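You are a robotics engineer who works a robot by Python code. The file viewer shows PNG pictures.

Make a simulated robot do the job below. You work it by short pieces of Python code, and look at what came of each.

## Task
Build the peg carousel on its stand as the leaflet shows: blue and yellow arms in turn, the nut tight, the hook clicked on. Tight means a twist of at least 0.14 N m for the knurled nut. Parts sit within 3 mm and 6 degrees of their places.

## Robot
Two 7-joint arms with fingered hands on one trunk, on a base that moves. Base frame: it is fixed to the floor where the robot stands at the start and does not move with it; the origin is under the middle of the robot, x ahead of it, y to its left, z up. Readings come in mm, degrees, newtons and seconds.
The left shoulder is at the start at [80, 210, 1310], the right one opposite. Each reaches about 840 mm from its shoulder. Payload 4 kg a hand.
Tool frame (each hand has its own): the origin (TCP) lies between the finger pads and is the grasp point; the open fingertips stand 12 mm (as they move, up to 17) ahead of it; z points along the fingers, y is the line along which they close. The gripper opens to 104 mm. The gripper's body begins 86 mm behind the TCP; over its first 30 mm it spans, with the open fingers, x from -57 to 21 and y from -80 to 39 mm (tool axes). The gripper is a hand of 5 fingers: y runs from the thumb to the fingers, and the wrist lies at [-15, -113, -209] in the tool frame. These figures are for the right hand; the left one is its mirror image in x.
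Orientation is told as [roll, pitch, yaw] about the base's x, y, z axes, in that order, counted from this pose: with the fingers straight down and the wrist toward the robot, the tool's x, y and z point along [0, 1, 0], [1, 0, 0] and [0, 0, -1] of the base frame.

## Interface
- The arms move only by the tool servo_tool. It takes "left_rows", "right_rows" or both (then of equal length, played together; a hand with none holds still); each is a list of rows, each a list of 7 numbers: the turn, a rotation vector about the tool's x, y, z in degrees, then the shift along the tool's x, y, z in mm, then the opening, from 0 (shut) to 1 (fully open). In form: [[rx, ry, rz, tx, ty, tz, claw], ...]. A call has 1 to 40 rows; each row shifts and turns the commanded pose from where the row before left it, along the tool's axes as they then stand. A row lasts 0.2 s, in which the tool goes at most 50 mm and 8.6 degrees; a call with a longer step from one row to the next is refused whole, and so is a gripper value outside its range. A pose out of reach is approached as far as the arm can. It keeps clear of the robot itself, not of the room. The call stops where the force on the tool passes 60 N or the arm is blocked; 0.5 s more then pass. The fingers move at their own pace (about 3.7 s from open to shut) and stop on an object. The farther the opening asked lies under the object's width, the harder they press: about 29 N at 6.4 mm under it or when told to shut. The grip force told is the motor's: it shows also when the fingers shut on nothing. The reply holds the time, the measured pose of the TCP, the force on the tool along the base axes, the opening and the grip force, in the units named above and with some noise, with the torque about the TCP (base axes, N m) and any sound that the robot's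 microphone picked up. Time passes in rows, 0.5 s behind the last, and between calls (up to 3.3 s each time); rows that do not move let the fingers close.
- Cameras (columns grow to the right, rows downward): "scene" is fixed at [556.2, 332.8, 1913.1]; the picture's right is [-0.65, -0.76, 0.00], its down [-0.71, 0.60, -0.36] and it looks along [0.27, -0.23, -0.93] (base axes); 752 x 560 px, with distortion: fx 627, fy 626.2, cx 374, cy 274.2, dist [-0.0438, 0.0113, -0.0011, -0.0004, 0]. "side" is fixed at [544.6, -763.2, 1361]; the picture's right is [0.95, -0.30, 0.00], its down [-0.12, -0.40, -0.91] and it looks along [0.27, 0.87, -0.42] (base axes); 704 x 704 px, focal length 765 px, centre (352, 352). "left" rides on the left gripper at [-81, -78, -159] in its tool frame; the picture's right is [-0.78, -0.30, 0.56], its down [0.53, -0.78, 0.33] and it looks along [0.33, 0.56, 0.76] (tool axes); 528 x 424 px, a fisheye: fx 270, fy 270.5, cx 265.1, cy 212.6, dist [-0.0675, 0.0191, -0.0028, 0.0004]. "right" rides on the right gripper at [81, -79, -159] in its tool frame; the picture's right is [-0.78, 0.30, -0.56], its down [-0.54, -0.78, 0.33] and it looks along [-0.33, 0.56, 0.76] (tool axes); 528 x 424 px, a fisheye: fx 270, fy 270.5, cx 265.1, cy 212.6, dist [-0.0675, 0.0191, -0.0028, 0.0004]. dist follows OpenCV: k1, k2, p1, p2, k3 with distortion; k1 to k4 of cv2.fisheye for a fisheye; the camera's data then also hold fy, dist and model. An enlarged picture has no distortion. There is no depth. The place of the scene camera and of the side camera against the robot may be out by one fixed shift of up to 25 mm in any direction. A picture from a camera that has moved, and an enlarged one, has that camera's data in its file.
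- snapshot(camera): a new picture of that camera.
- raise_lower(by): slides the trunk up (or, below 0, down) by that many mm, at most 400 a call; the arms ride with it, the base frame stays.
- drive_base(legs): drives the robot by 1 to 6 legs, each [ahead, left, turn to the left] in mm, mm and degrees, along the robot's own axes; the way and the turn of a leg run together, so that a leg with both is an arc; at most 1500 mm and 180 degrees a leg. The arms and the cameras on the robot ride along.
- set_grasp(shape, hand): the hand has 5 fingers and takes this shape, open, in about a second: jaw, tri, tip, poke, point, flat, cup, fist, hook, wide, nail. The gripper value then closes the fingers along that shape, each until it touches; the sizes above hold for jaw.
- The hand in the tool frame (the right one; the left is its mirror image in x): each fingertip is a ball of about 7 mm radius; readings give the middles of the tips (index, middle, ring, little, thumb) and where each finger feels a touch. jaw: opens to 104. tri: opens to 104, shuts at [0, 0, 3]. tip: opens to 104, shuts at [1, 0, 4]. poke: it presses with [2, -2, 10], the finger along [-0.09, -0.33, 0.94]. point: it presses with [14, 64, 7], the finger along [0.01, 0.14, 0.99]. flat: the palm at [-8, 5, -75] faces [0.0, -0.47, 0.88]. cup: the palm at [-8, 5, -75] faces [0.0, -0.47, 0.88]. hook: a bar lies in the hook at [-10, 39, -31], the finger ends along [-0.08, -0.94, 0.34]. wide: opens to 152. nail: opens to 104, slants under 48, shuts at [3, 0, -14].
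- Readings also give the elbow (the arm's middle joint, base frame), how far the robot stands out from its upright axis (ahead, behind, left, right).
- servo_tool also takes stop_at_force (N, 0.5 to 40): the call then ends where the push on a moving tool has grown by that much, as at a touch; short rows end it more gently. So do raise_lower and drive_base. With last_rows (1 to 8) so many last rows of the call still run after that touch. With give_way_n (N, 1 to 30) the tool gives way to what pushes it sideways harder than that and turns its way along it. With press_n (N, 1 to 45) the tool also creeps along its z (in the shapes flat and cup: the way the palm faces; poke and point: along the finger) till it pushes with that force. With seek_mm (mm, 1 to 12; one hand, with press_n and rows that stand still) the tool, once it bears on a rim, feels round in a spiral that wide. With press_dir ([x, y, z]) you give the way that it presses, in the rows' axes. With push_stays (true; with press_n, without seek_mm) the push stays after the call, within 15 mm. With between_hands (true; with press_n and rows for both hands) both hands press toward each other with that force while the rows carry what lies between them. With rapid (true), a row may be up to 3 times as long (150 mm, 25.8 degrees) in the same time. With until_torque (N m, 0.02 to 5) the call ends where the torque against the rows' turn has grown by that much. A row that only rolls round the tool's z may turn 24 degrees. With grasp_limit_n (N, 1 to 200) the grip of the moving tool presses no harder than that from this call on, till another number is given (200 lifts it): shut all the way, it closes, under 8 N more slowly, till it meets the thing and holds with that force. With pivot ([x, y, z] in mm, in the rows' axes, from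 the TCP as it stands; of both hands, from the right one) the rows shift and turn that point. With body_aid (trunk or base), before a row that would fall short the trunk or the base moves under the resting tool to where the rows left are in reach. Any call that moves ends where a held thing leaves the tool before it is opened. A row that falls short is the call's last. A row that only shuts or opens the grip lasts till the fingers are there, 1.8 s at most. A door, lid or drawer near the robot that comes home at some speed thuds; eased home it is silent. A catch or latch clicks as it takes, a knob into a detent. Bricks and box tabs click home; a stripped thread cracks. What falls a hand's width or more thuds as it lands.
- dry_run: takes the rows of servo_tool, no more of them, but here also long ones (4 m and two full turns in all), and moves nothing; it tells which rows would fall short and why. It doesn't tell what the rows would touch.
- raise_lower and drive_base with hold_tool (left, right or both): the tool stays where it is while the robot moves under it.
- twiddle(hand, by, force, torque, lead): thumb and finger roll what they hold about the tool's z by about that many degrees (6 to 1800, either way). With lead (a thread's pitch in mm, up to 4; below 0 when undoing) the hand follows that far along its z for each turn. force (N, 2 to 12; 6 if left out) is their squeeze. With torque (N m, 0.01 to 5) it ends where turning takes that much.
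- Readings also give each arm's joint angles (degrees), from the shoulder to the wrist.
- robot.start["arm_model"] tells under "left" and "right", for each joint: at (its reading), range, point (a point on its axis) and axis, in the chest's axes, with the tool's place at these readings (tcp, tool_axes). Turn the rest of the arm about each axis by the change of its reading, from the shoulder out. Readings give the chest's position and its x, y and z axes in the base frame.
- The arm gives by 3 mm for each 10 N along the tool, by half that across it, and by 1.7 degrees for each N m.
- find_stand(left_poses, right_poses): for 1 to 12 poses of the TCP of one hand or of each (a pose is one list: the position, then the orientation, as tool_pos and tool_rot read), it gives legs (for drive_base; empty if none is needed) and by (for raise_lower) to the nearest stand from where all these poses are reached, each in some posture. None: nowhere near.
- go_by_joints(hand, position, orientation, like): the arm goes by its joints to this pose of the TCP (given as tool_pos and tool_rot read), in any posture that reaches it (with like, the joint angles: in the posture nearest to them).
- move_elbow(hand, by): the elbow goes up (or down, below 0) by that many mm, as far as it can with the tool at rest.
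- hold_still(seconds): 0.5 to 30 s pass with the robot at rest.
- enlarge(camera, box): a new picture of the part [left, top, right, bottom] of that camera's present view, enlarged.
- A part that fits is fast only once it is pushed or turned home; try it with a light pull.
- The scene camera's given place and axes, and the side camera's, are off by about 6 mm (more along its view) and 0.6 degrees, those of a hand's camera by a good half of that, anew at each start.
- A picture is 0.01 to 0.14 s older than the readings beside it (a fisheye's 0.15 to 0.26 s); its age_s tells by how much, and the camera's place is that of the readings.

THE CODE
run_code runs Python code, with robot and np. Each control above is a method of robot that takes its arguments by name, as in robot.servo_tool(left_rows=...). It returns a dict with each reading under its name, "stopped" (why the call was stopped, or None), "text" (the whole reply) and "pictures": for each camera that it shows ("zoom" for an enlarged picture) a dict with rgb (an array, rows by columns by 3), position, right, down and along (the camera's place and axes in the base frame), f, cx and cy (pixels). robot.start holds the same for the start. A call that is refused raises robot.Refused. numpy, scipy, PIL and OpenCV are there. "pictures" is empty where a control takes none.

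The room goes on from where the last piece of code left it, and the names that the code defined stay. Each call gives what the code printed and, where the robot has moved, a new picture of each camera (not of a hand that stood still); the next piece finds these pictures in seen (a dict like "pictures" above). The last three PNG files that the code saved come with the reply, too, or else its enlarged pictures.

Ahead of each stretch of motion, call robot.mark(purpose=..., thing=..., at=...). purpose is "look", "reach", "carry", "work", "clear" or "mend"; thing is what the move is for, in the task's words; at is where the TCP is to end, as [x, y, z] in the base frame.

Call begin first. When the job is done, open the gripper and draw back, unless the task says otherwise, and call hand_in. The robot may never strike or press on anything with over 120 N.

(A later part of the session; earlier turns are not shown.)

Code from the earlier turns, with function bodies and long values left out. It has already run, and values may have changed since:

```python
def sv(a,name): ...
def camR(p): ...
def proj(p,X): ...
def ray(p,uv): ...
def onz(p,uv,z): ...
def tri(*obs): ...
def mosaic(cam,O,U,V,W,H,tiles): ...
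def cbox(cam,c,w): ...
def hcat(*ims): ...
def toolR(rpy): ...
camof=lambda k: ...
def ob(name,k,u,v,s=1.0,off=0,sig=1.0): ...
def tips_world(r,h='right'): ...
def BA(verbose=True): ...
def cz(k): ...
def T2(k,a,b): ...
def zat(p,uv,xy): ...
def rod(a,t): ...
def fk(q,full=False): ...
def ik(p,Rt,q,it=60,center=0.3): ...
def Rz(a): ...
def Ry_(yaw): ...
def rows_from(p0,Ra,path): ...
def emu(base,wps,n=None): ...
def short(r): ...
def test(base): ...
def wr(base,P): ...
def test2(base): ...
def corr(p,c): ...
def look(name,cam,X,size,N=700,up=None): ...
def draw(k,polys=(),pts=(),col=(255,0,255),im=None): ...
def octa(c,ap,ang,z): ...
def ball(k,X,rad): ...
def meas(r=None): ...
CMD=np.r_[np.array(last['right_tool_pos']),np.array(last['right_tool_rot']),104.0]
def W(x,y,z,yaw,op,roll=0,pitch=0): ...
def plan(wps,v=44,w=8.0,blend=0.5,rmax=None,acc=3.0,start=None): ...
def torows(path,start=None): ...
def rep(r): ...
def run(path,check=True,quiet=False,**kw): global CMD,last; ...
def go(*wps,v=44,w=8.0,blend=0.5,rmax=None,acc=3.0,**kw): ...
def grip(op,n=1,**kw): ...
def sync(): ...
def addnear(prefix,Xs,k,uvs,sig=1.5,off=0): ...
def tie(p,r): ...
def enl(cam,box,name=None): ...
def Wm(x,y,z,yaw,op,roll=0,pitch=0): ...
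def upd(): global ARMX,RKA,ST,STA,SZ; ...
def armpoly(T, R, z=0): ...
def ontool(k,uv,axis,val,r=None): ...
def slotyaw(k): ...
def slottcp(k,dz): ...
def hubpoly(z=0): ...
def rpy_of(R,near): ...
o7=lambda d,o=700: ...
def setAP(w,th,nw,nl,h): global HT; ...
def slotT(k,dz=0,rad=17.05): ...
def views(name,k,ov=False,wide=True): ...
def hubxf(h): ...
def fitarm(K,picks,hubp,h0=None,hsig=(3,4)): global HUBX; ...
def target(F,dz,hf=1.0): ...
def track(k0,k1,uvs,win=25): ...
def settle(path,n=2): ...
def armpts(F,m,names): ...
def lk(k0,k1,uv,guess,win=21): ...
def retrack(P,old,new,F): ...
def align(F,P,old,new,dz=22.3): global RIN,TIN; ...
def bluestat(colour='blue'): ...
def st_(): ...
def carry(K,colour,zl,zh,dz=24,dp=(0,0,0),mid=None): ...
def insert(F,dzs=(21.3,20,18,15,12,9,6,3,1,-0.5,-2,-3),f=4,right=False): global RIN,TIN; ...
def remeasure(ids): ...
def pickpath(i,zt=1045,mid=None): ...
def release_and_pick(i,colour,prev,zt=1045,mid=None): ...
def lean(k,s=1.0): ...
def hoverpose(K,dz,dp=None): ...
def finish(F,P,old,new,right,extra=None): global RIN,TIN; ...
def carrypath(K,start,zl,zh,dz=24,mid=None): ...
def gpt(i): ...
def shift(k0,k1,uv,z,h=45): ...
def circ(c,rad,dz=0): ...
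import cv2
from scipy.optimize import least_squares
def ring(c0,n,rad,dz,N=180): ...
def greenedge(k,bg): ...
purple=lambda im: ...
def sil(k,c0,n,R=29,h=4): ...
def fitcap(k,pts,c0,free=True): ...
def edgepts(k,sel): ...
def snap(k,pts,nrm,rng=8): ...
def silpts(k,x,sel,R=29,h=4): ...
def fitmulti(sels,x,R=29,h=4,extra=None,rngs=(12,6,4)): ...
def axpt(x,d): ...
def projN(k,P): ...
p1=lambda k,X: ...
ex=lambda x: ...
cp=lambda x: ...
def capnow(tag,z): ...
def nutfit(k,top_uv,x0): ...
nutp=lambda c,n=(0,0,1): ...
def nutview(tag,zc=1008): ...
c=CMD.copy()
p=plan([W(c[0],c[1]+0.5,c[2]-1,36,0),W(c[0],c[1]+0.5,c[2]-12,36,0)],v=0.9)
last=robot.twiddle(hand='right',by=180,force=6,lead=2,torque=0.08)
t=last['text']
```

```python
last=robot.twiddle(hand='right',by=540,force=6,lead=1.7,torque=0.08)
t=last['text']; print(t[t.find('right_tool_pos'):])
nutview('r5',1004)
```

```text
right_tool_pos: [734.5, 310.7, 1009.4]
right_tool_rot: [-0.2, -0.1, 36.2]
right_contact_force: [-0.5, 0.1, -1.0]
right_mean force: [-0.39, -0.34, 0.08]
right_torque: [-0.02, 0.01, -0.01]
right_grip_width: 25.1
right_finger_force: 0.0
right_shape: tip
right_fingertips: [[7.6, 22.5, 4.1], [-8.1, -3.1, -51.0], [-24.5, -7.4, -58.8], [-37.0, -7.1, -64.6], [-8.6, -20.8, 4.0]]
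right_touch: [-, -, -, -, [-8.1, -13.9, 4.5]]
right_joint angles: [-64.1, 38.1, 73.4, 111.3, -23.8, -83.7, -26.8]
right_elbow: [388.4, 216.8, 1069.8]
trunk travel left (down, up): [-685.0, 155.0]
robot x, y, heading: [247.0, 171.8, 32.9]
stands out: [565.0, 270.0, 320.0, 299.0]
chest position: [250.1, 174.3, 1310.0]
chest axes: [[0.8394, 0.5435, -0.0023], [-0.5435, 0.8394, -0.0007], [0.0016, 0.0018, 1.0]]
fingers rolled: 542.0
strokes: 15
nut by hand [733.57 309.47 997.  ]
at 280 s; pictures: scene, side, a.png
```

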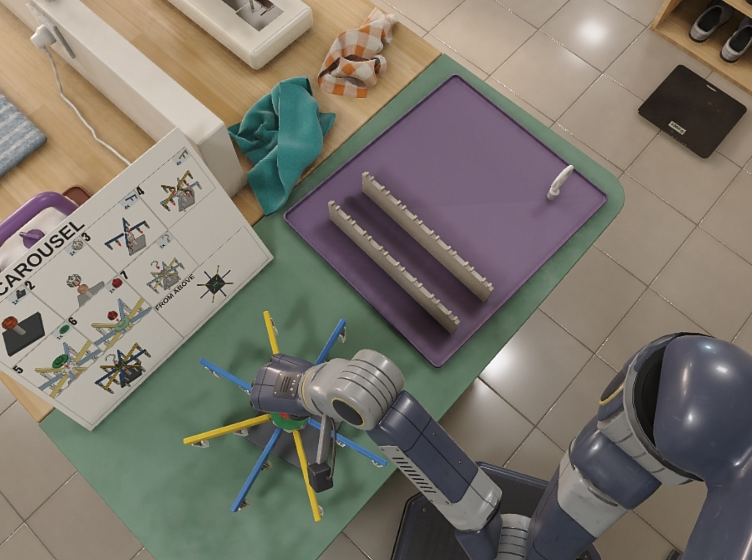

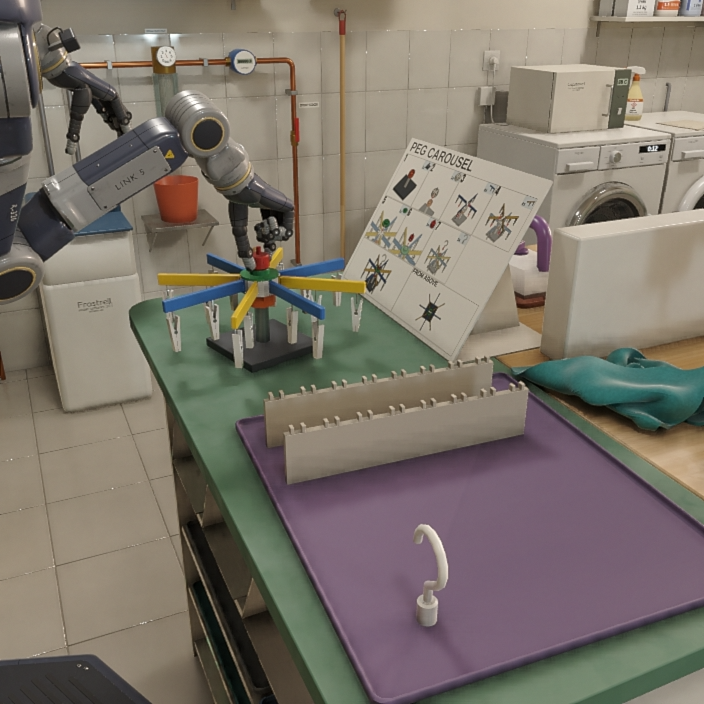

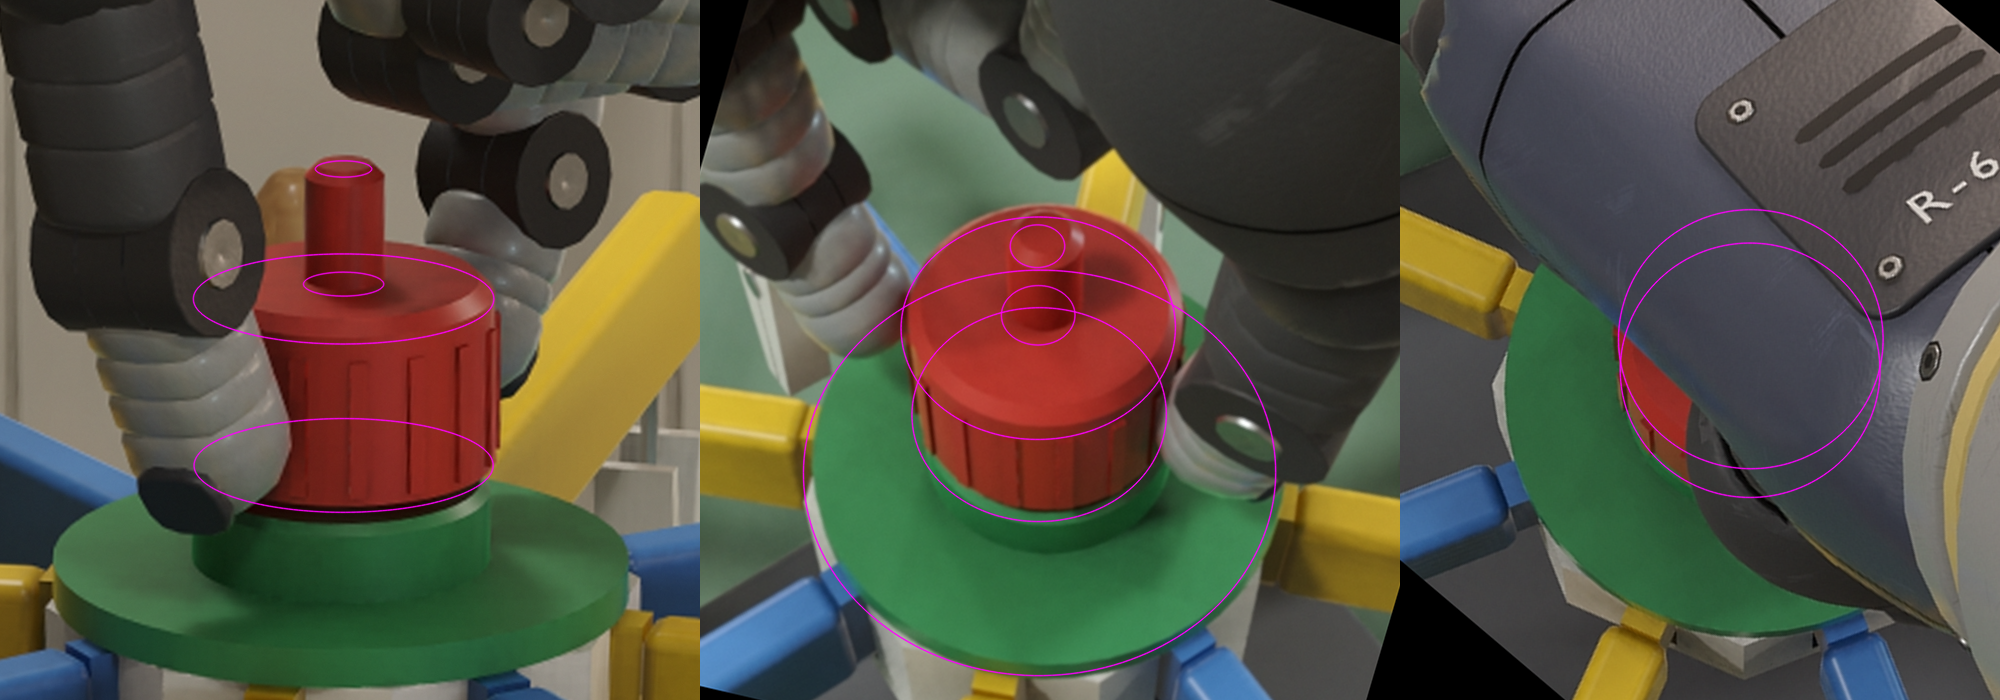

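```python
look('st0','side',(735,308,880),220)
last=robot.twiddle(hand='right',by=800,force=8,lead=1.5,torque=0.2)
t=last['text']; print(t[t.find('right_tool_pos'):]); print(last['stopped'])
nutview('r6',1004)
look('st1','side',(735,308,880),220)
sv(hcat(draw('st0_sd'),draw('st1_sd')),'b.png')
```

```text
right_tool_pos: [735.7, 309.3, 1005.0]
right_tool_rot: [0.1, -0.4, -19.4]
right_contact_force: [-0.9, -0.2, 0.1]
right_mean force: [0.1, 0.11, -0.21]
right_torque: [-0.02, -0.01, -0.01]
right_grip_width: 33.7
right_finger_force: 0.0
right_shape: tip
right_fingertips: [[-0.3, 22.9, 4.1], [-7.8, -4.4, -49.7], [-25.4, -6.7, -58.4], [-35.9, -8.0, -64.4], [-0.6, -23.6, 3.3]]
right_joint angles: [-71.6, 47.1, 70.7, 98.4, -71.0, -80.5, 38.9]
right_elbow: [358.3, 240.6, 1099.4]
trunk travel left (down, up): [-685.0, 155.0]
robot x, y, heading: [247.0, 171.8, 32.9]
stands out: [565.0, 270.0, 321.0, 297.0]
chest position: [250.0, 174.5, 1310.0]
chest axes: [[0.8394, 0.5435, -0.0023], [-0.5435, 0.8394, -0.0008], [0.0015, 0.002, 1.0]]
fingers rolled: 464.0
strokes: 13
stopped: the twist at the wrist rose to the torque asked for
the twist at the wrist rose to the torque asked for
nut by hand [734.24 309.41 992.59]
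at 319 s; pictures: scene, right, side, a.png, b.png
```

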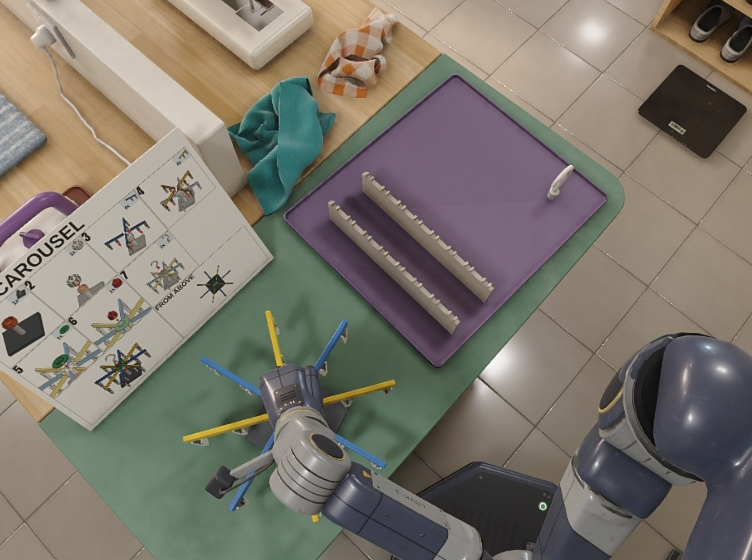

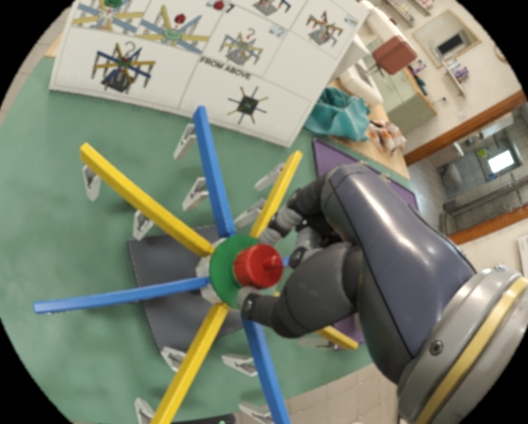

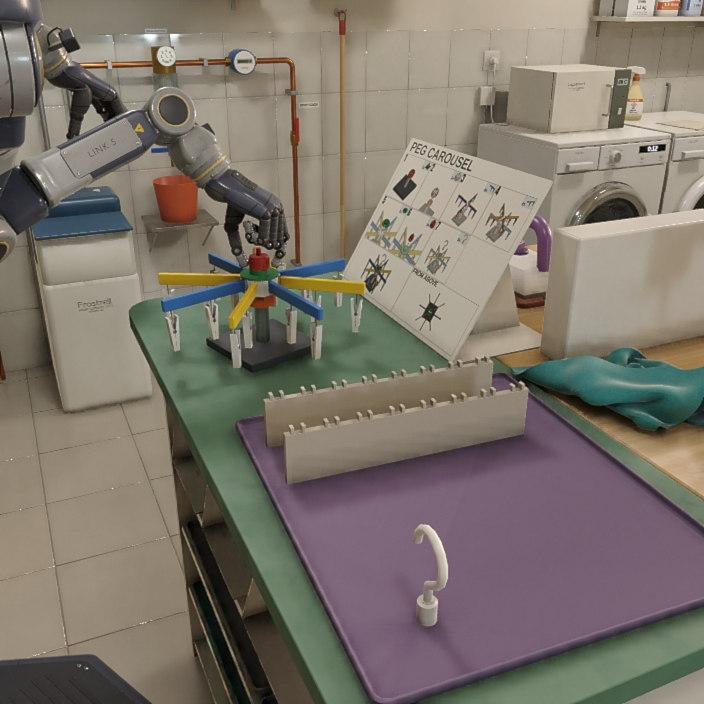

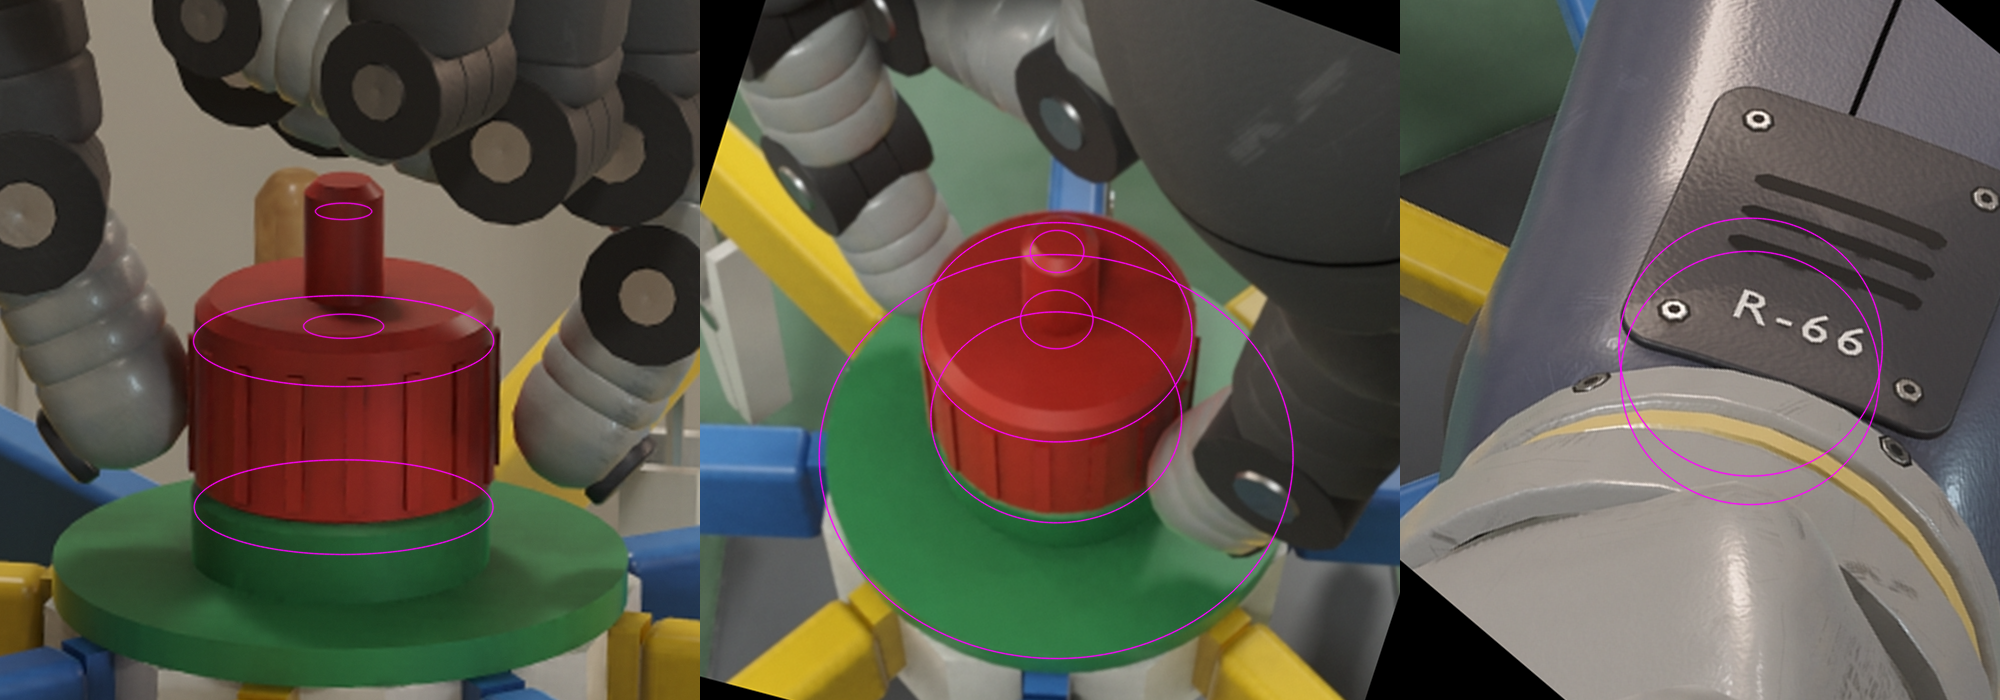

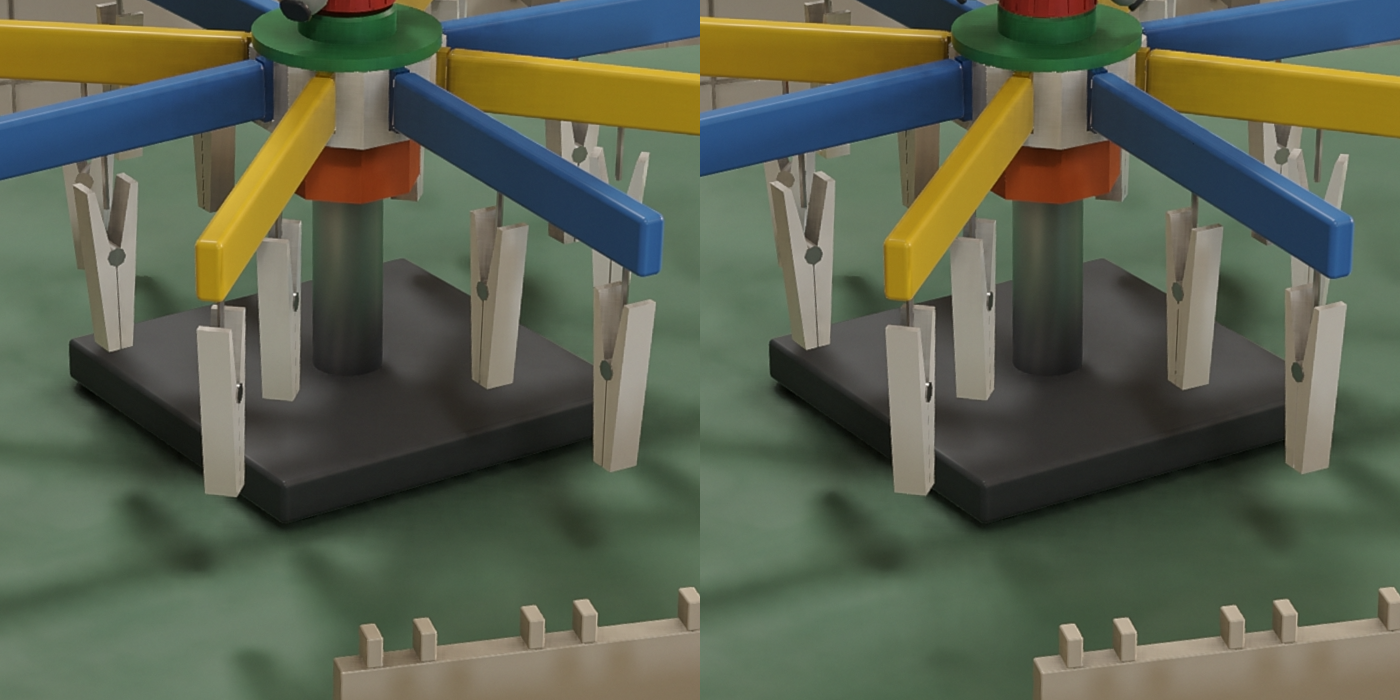

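```python
last=robot.servo_tool(right_rows=[[0,0,0,0,0,-2.0,0],[0,0,0,0,0,0,0]],grasp_limit_n=14); rep(last)
look('s0','side',(735,308,1000),60)
last=robot.servo_tool(right_rows=[[0,0,1.5,0,0,0,0]]*20,until_torque=0.17); rep(last)
look('s1','side',(735,308,1000),60)
sv(hcat(draw('s0_sd'),draw('s1_sd')),'a.png')
```

```text
stopped: None | time 320.1 | tool_pos [734.8, 309.4, 1007.1] | tool_rot [0.1, -0.4, -19.4] | contact_force [0.0, -0.8, -0.2] | torque [-0.01, -0.03, 0.02] | grip_width 26.4 | finger_force 12.5 | joint angles [-71.5, 47.3, 70.5, 98.5, -71.1, -80.7, 38.6] | elbow [357.7, 242.4, 1101.5]
    right_fingertips: [[0.5, 18.0, 3.7], [-8.1, -4.2, -49.4], [-25.0, -6.4, -55.6], [-37.0, -8.1, -62.7], [0.5, -21.2, 2.3]]
    right_touch: [[-0.1, 12.6, 3.4], -, -, -, [1.3, -15.3, 3.0]]
    right joints allow a turn about the tool's z of: [140.0, -120.0]
    chest position: [250.2, 174.5, 1310.0]
stopped: stopped in row 7 (right hand): the torque grew by the amount asked; the commanded pose is now the measured one | time 322.5 | tool_pos [735.0, 309.8, 1007.2] | tool_rot [0.2, -0.4, -27.7] | contact_force [0.3, 2.3, -0.6] | torque [0.02, 0.01, 0.28] | grip_width 23.4 | finger_force 14.2 | joint angles [-70.0, 49.1, 69.4, 95.0, -76.4, -83.5, 47.6] | elbow [360.6, 249.1, 1107.5]
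    right_fingertips: [[-0.1, 18.3, 4.0], [-7.4, -2.4, -57.4], [-25.1, -4.1, -64.7], [-37.2, -4.7, -70.9], [-3.0, -20.4, 3.5]]
    right_touch: [[-0.5, 14.0, 4.2], -, -, -, [-1.2, -15.7, 2.3]]
    right joints allow a turn about the tool's z of: [130.0, -130.0]
    chest position: [250.1, 176.0, 1309.3]
    stopped in row 7 (right hand): the torque grew by the amount asked; the commanded pose is now the measured one
at 322 s; pictures: scene, right, side, a.png
```

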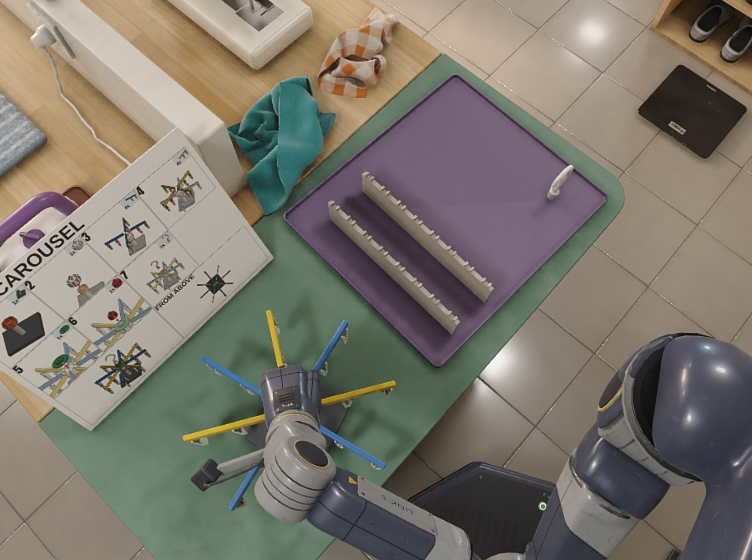

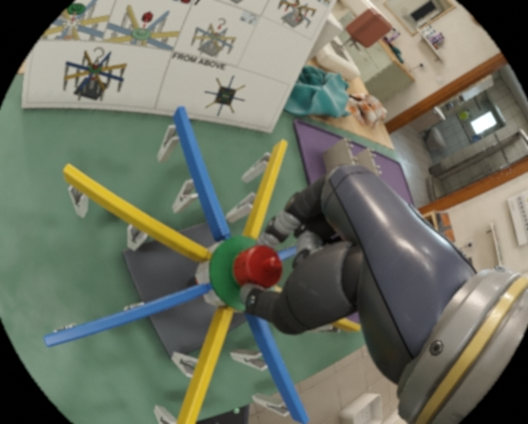

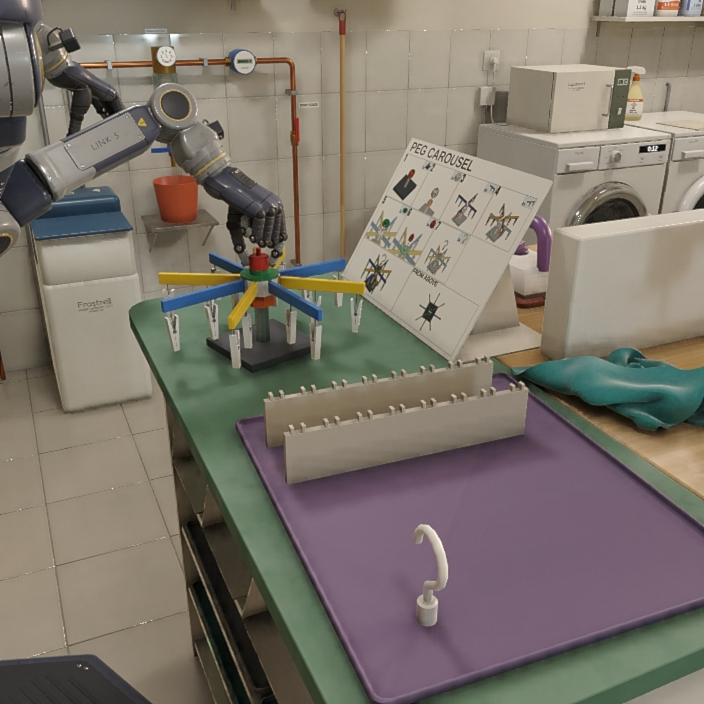

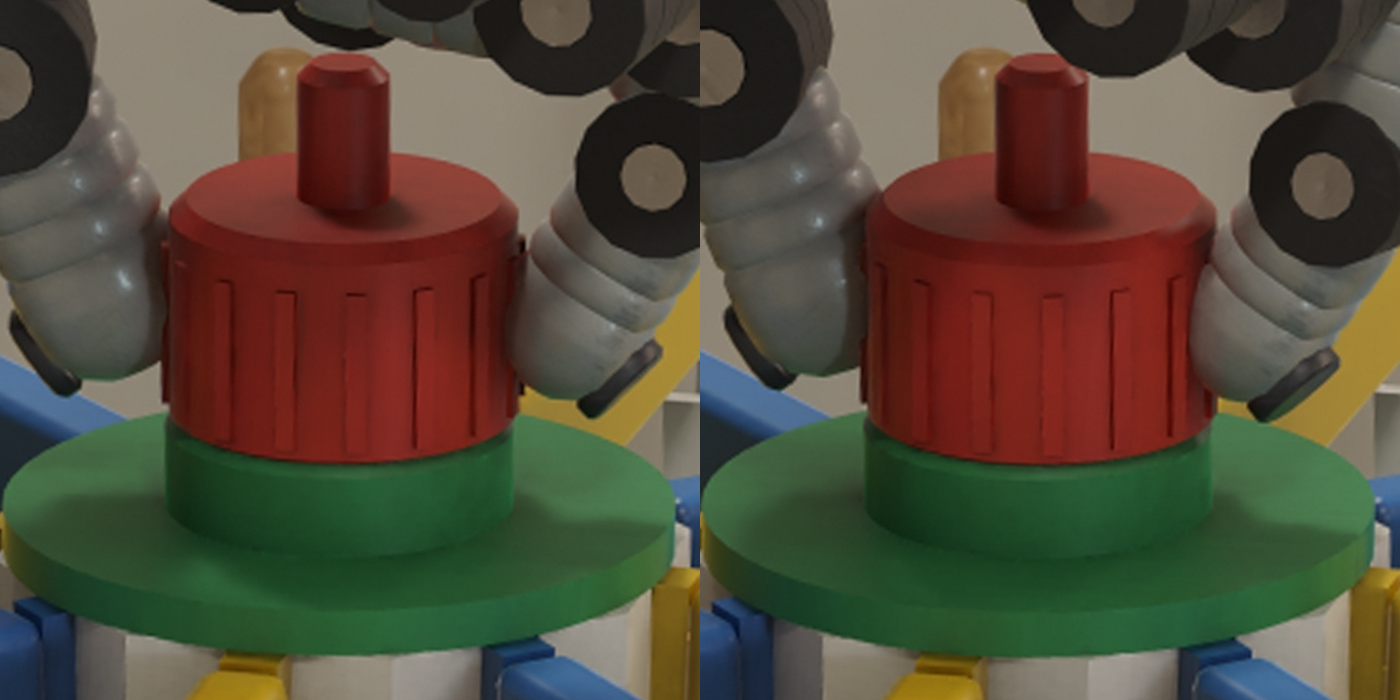

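```python
sync(); CMD[6]=0; print(CMD)
robot.mark(purpose='clear',thing='knurled nut',at=[736,295,1070])
r=grip(46,1)
c=CMD.copy()
r=go(W(c[0],c[1],1045,c[5],55),W(736,295,1070,-22,60),v=24)
robot.mark(purpose='reach',thing='hook',at=[754,-306,882])
last=robot.set_grasp(shape='jaw',hand='right'); rep(last); CMD[6]=104
look('t0','scene',(735,308,982),360); look('t1','scene',(735,308,1010),70); look('t1','side',(735,308,1005),70)
NUTC=np.array([734.8,308,994.6])
sv(hcat(draw('t0_sc'),draw('t1_sc',polys=nutp(NUTC)),draw('t1_sd',polys=nutp(NUTC)))[:,:2000],'a.png')
```

```text
[ 735.   309.8 1007.2    0.2   -0.4  -27.7    0. ]
stopped: None | time 324.0 | tool_pos [734.7, 309.2, 1007.1] | tool_rot [0.0, -0.4, -28.2] | contact_force [-0.3, 0.0, 0.2] | torque [0.04, -0.04, 0.0] | grip_width 46.4 | finger_force 0.1 | joint angles [-69.9, 49.2, 69.3, 94.7, -76.7, -83.6, 48.1] | elbow [360.7, 252.1, 1106.4]
    right_mean force: [0.33, 0.74, -0.53]
    right_fingertips: [[0.2, 29.5, 3.7], [-9.1, -3.7, -48.0], [-25.2, -7.2, -56.9], [-35.8, -9.5, -63.0], [-1.2, -31.4, 3.5]]
    right joints allow a turn about the tool's z of: [130.0, -130.0]
    chest position: [250.5, 174.8, 1309.2]
    meas-cmd [-0.3 -0.6 -0.1 -0.2  0.  -0.5]
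stopped: None | time 325.6 | tool_pos [736.6, 295.5, 1071.8] | tool_rot [0.1, 0.0, -22.3] | contact_force [-0.2, 0.4, -0.2] | torque [-0.01, 0.01, -0.05] | grip_width 58.8 | finger_force 0.1 | joint angles [-67.1, 54.6, 63.8, 102.6, -77.5, -87.5, 32.1] | elbow [369.0, 272.3, 1131.3]
    right_fingertips: [[0.2, 37.4, 3.9], [-8.8, -3.4, -46.7], [-24.2, -7.0, -54.4], [-37.3, -6.9, -62.4], [0.1, -37.7, 2.7]]
    right joints allow a turn about the tool's z of: [140.0, -100.0]
    chest position: [250.6, 174.9, 1309.2]
    meas-cmd [ 0.6  0.5  1.8  0.1  0.  -0.3]
stopped: None | time 326.5 | tool_pos [736.5, 295.5, 1071.5] | tool_rot [0.1, 0.0, -22.3] | contact_force [0.4, 0.1, 0.3] | torque [0.02, 0.03, 0.0] | grip_width 95.6 | finger_force 0.1 | joint angles [-67.1, 54.6, 63.9, 102.5, -77.5, -87.5, 32.2] | elbow [369.0, 272.3, 1131.3]
    right_fingertips: [[6.4, 56.9, 2.8], [-10.7, 53.0, 3.7], [-27.0, 51.1, 2.3], [-42.8, 46.3, -14.0], [0.1, -59.1, 1.5]]
    chest position: [250.6, 174.8, 1309.2]
at 327 s; pictures: scene, right, side, a.png
```

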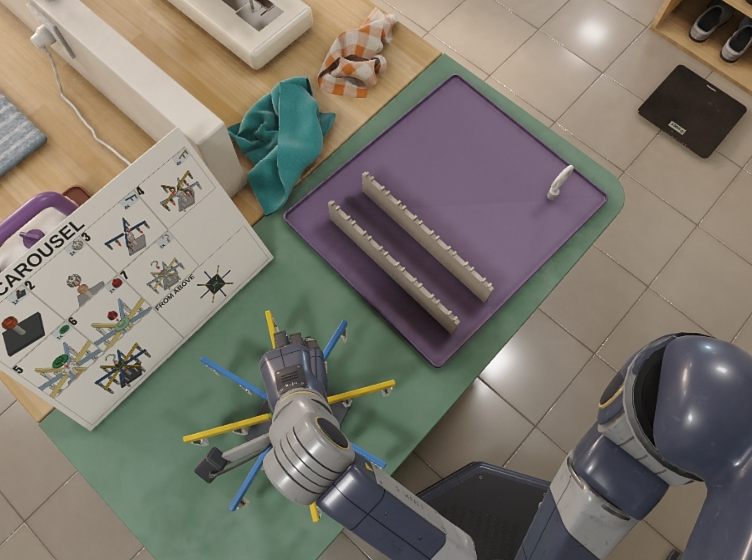

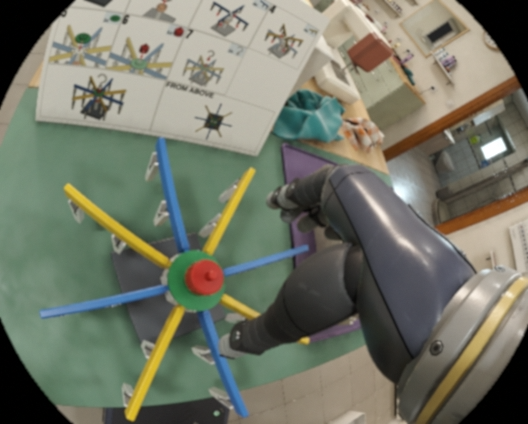

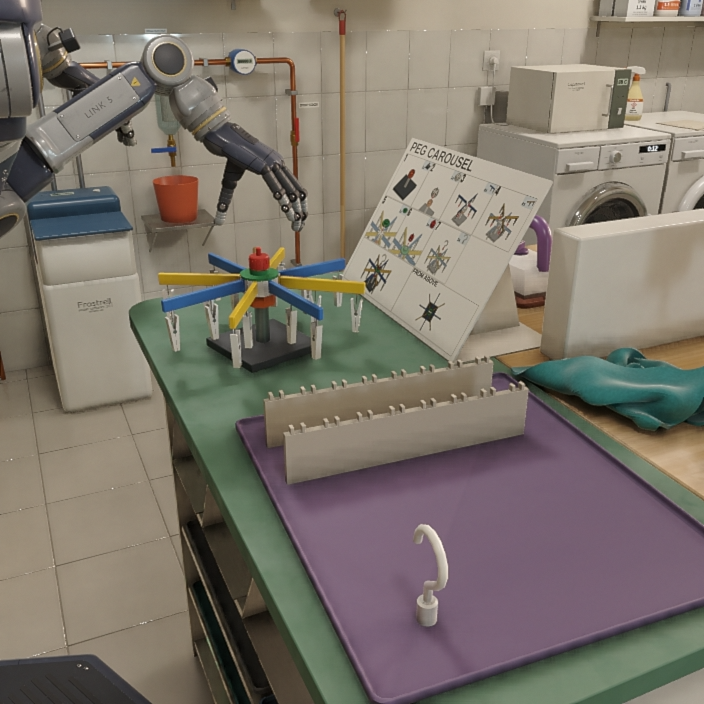

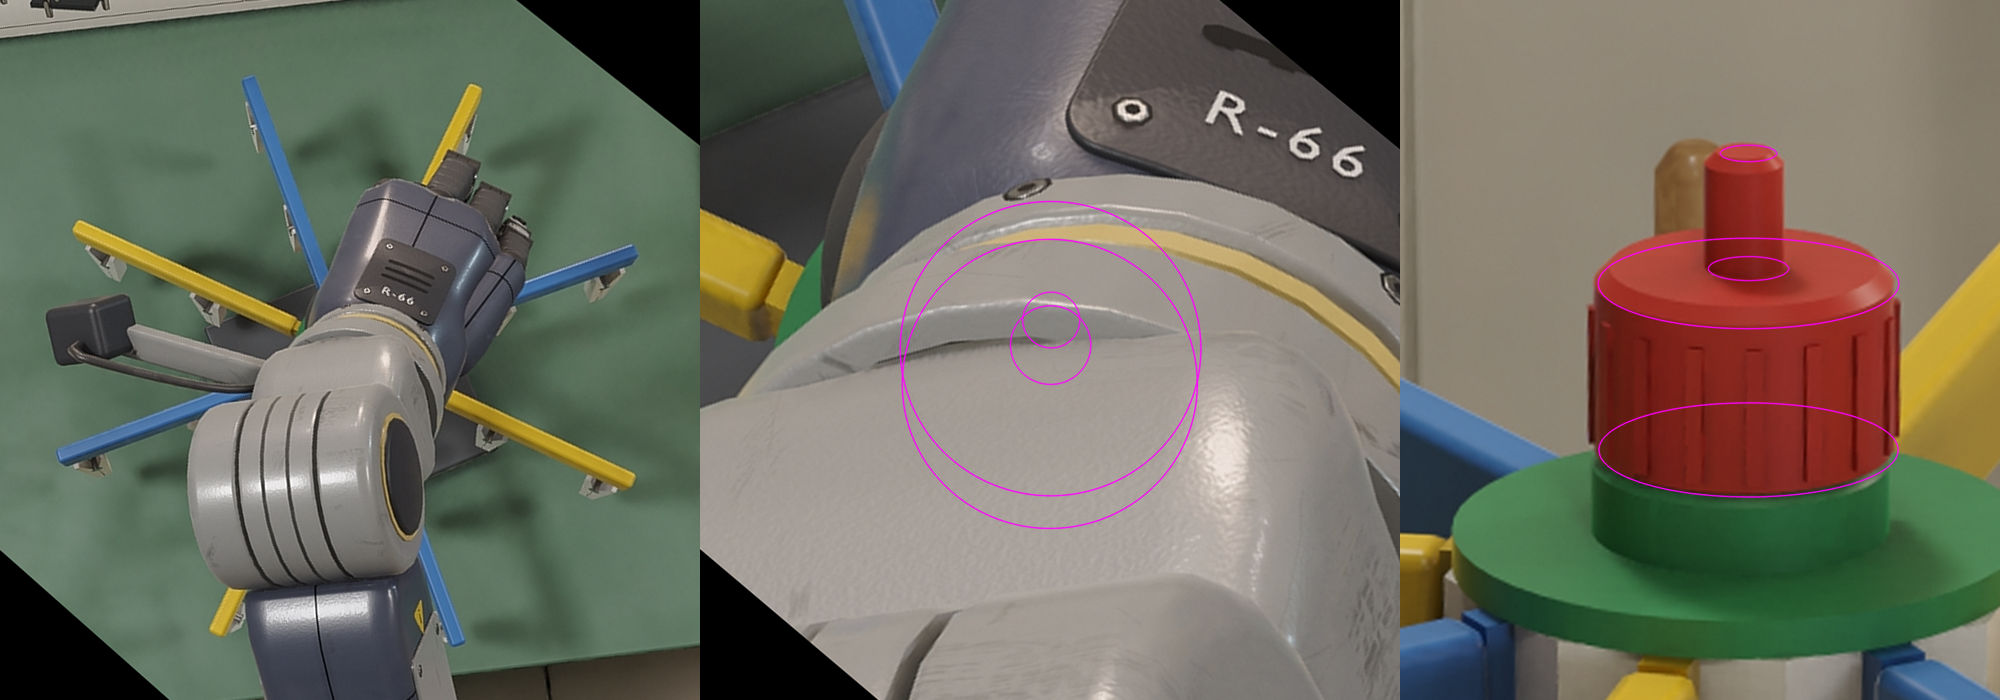

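```python
a=robot.enlarge(camera='right',box=[175,85,255,150])['pictures']['zoom']['rgb']
b=robot.enlarge(camera='right',box=[55,62,140,130])['pictures']['zoom']['rgb']
c_=robot.enlarge(camera='scene',box=[140,245,245,320])['pictures']['zoom']['rgb']
print(a.shape,b.shape,c_.shape)
rs=lambda im:cv2.resize(im,(int(im.shape[1]*520/im.shape[0]),520))
sv(np.hstack([rs(a),rs(b),rs(c_)])[:,:2000],'a.png')
def hookp(c,az,n=(0,0,1),zc=63.5,R=22.0):
    n=np.array(n,float); n/=np.linalg.norm(n)
    u=np.array([np.cos(np.radians(az)),np.sin(np.radians(az)),0]); u-=n*(u@n); u/=np.linalg.norm(u)
    t=np.radians(np.linspace(10,235,40)); c=np.array(c,float)
    arc=c+zc*n+R*(np.outer(np.cos(t),u)+np.outer(np.sin(t),n))
    line=np.vstack([arc,c+36*n,c+21*n]); line=np.vstack([line,line[::-1]])
    return [ring(c,n,8.9,0),ring(c,n,8.9,19.5),line]
H0=np.array([754.2,-309.3,865.3])
look('p2','side',(754,-309,910),110);look('p2','scene',(754,-309,915),110)
sv(hcat(draw('p2_sd',polys=hookp(H0,93)),draw('p2_sc',polys=hookp(H0,93))),'b.png')
```

```text
(528, 528, 3) (528, 528, 3) (561, 752, 3)
at 327 s; pictures: a.png, b.png
```

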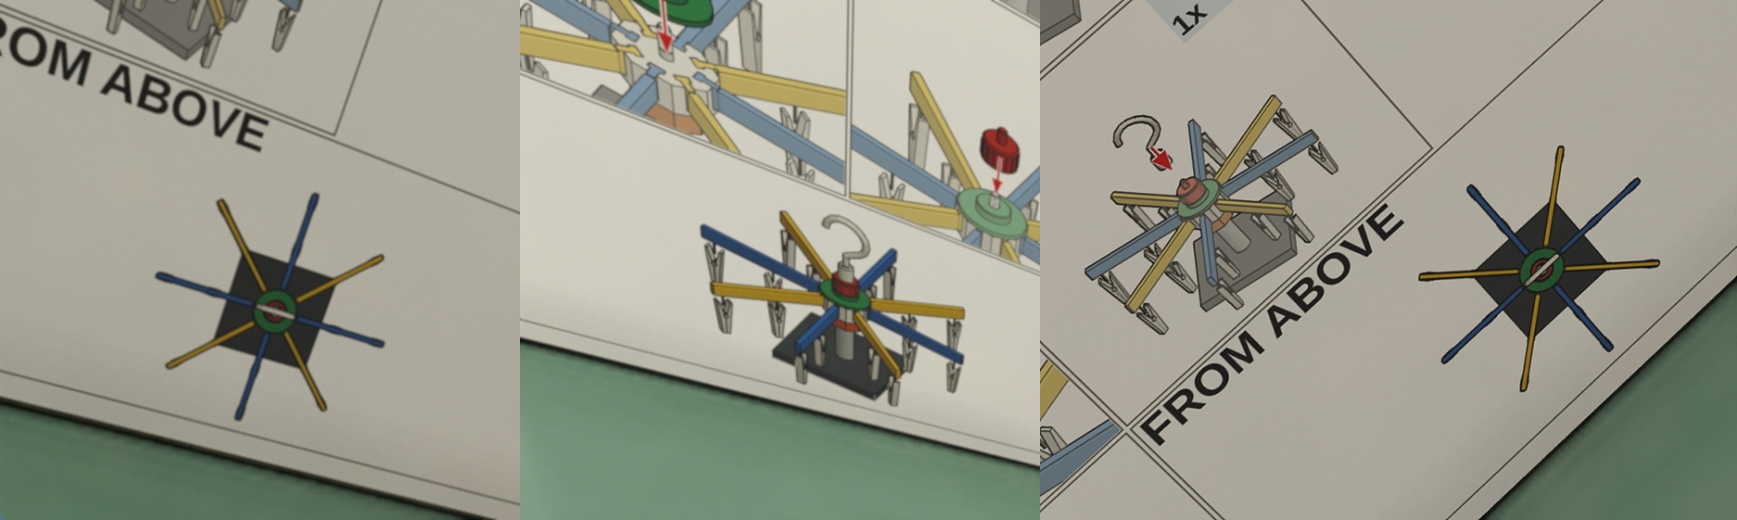

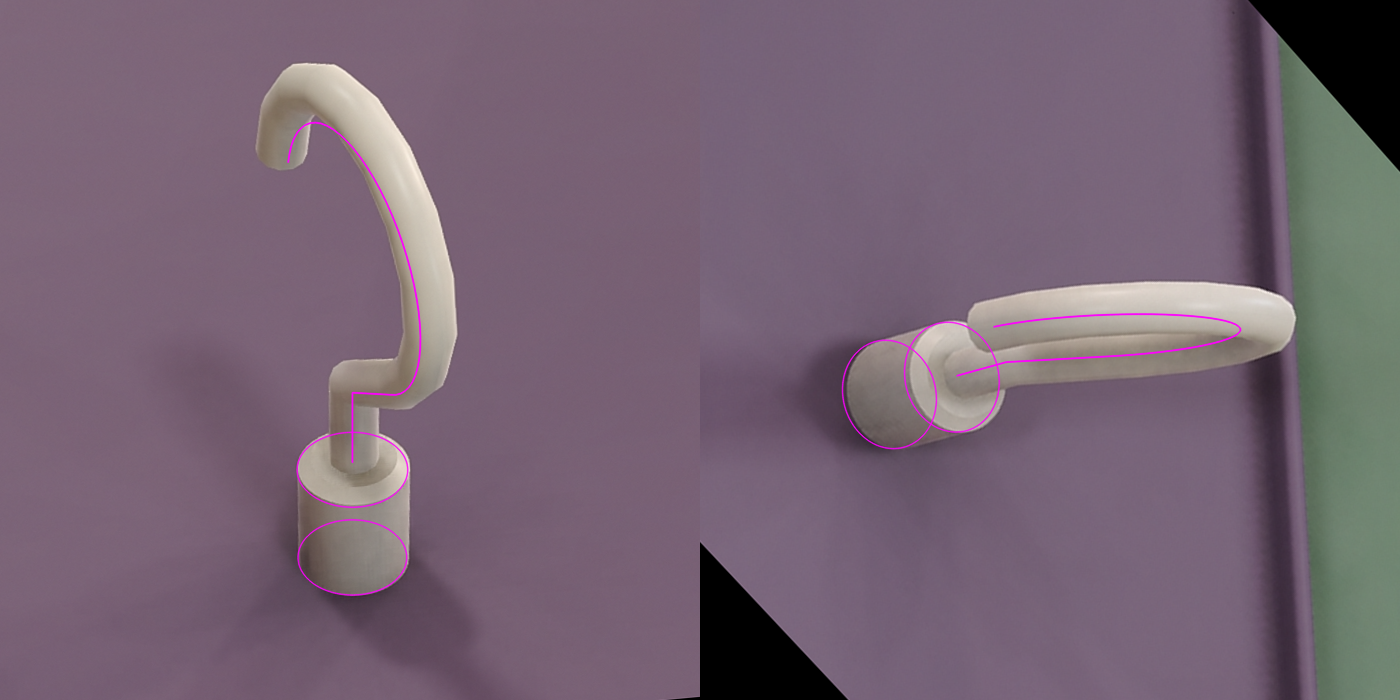

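```python
H0=np.array([754.3,-310.0,865.5])
ps=np.array([(282,150),(287,108),(314,89),(352,112),(387,162),(413,230),(428,300),(428,345)],float)
pc=np.array([(300,324),(400,311),(480,308),(545,313),(571,321)],float)
def resh(x):
    L=hookp(H0,x[0],zc=x[1],R=x[2])[2][:40]
    L=np.vstack([np.linspace(L[i],L[i+1],20) for i in range(39)])
    o=[]
    for k,P in (('p2_sd',ps),('p2_sc',pc)):
        Q=projN(k,L); o+=[np.linalg.norm(Q-p,axis=1).min() for p in P]
    return o
s=least_squares(resh,[93,66,26],diff_step=1e-3); print(s.x,np.round(s.fun,1))
HAZ,HZC,HR=s.x
sv(hcat(draw('p2_sd',polys=hookp(H0,HAZ,zc=HZC,R=HR)),draw('p2_sc',polys=hookp(H0,HAZ,zc=HZC,R=HR))),'b.png')
look('t2','side',(736,295,1110),170)
m=meas(); Rt=toolR(m[3:6])
def hook_in_tool(m,b=(-2.5,0,17)):
    Rt=toolR(m[3:6]); u=Rt[:,0]
    return m[:3]+Rt@np.array(b), np.degrees(np.arctan2(u[1],u[0])), -Rt[:,2]
b,az,n=hook_in_tool(m)
look('t2','right',m[:3]+Rt@np.array([0,0,-45]),170)
sv(hcat(draw('t2_sd',polys=hookp(b,az,n,zc=HZC,R=HR+3.9)),draw('t2_r',polys=hookp(b,az,n,zc=HZC,R=HR+3.9))),'a.png')
```

```text
[93.74 66.44 24.42] [11.3  2.5  4.7  3.8  3.3  0.1  1.8  3.9  0.7  0.2  0.4  0.3  1.4]
at 327 s; pictures: b.png, a.png
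```

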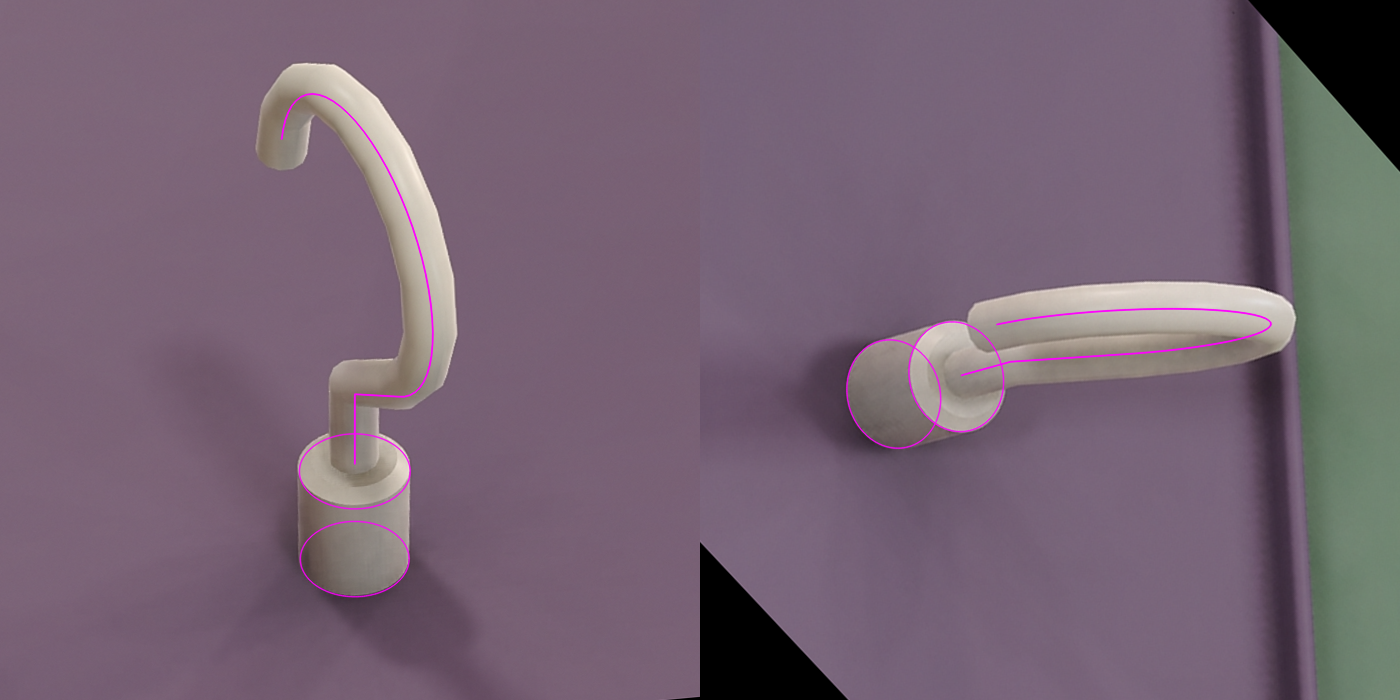

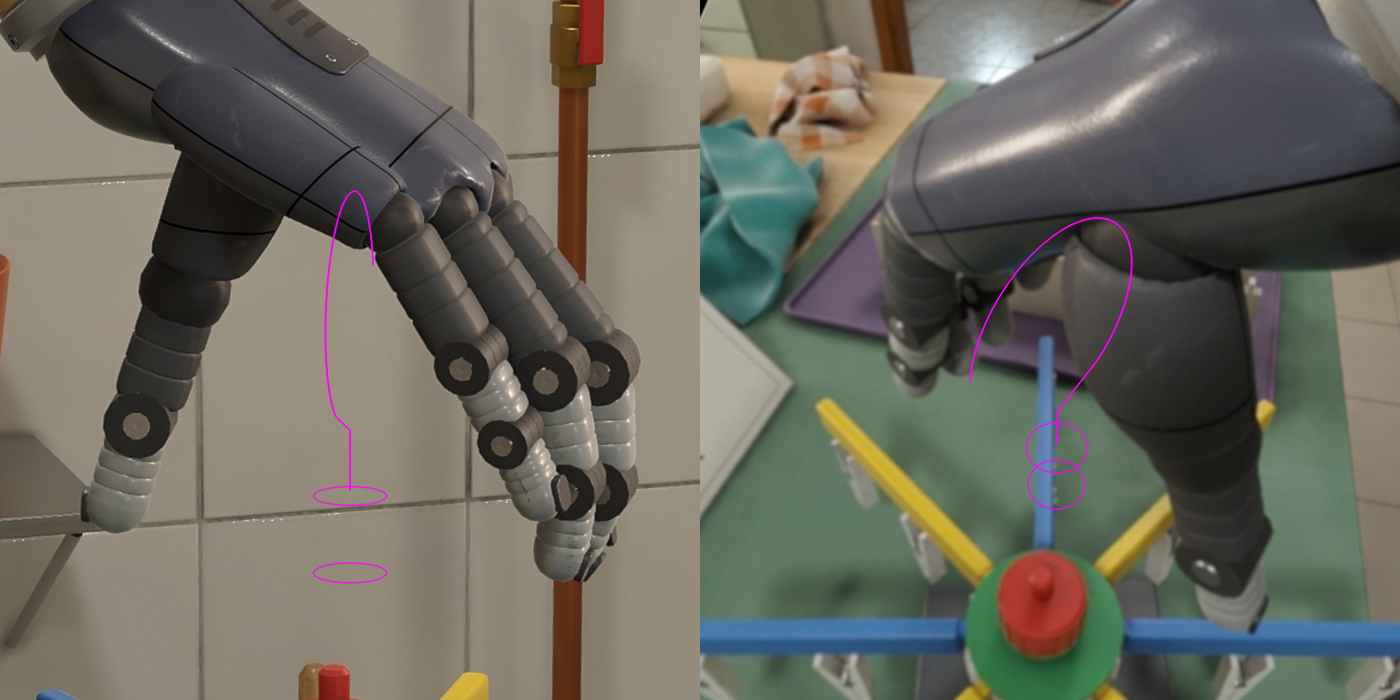

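```python
robot.mark(purpose='reach',thing='hook',at=[753.9,-306.5,883])
p=plan([W(745,0,1075,-10,75,pitch=2),W(753.9,-306.5,1030,3.7,54,pitch=4),W(753.9,-306.5,975,3.7,54,pitch=4)])
d=robot.dry_run(right_rows=torows(p)) if False else None
r=go(W(745,0,1075,-10,75,pitch=2),W(753.9,-306.0,1040,3.7,54,pitch=4),W(753.9,-306.0,912,3.7,52,pitch=4),v=40)
def hookview(tag,zc=900,size=110):
    look(tag,'side',(754,-310,zc),size);look(tag,'right',(754,-309,zc),size*1.1);look(tag,'scene',(754,-310,zc),size)
    T=tips_world(last)
    sv(hcat(*[draw(tag+k,polys=hookp(H0,HAZ,zc=HZC,R=HR),pts=[T[0],T[1],T[4]]) for k in ('_r','_sd','_sc')])[:,:2000],'a.png')
hookview('u1',920,130)
```

```text
stopped: None | time 332.0 | tool_pos [750.3, -305.3, 911.0] | tool_rot [0.2, 3.9, 3.0] | contact_force [0.0, -0.6, -0.2] | torque [-0.04, 0.0, -0.01] | grip_width 53.0 | finger_force 0.0 | joint angles [54.2, 51.0, 74.5, 71.3, -15.3, -90.1, -90.3] | elbow [649.8, -26.3, 1118.6]
    right_fingertips: [[6.4, 32.8, 3.1], [-11.1, 34.2, 3.7], [-27.0, 34.5, 0.7], [-43.0, 36.2, -12.6], [-0.2, -34.2, 2.8]]
    right joints allow a turn about the tool's z of: [190.0, -80.0]
    chest position: [250.8, 172.4, 1308.9]
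    meas-cmd [-3.6  0.7 -1.   0.2 -0.1 -0.7]
at 332 s; pictures: scene, right, side, a.png
```

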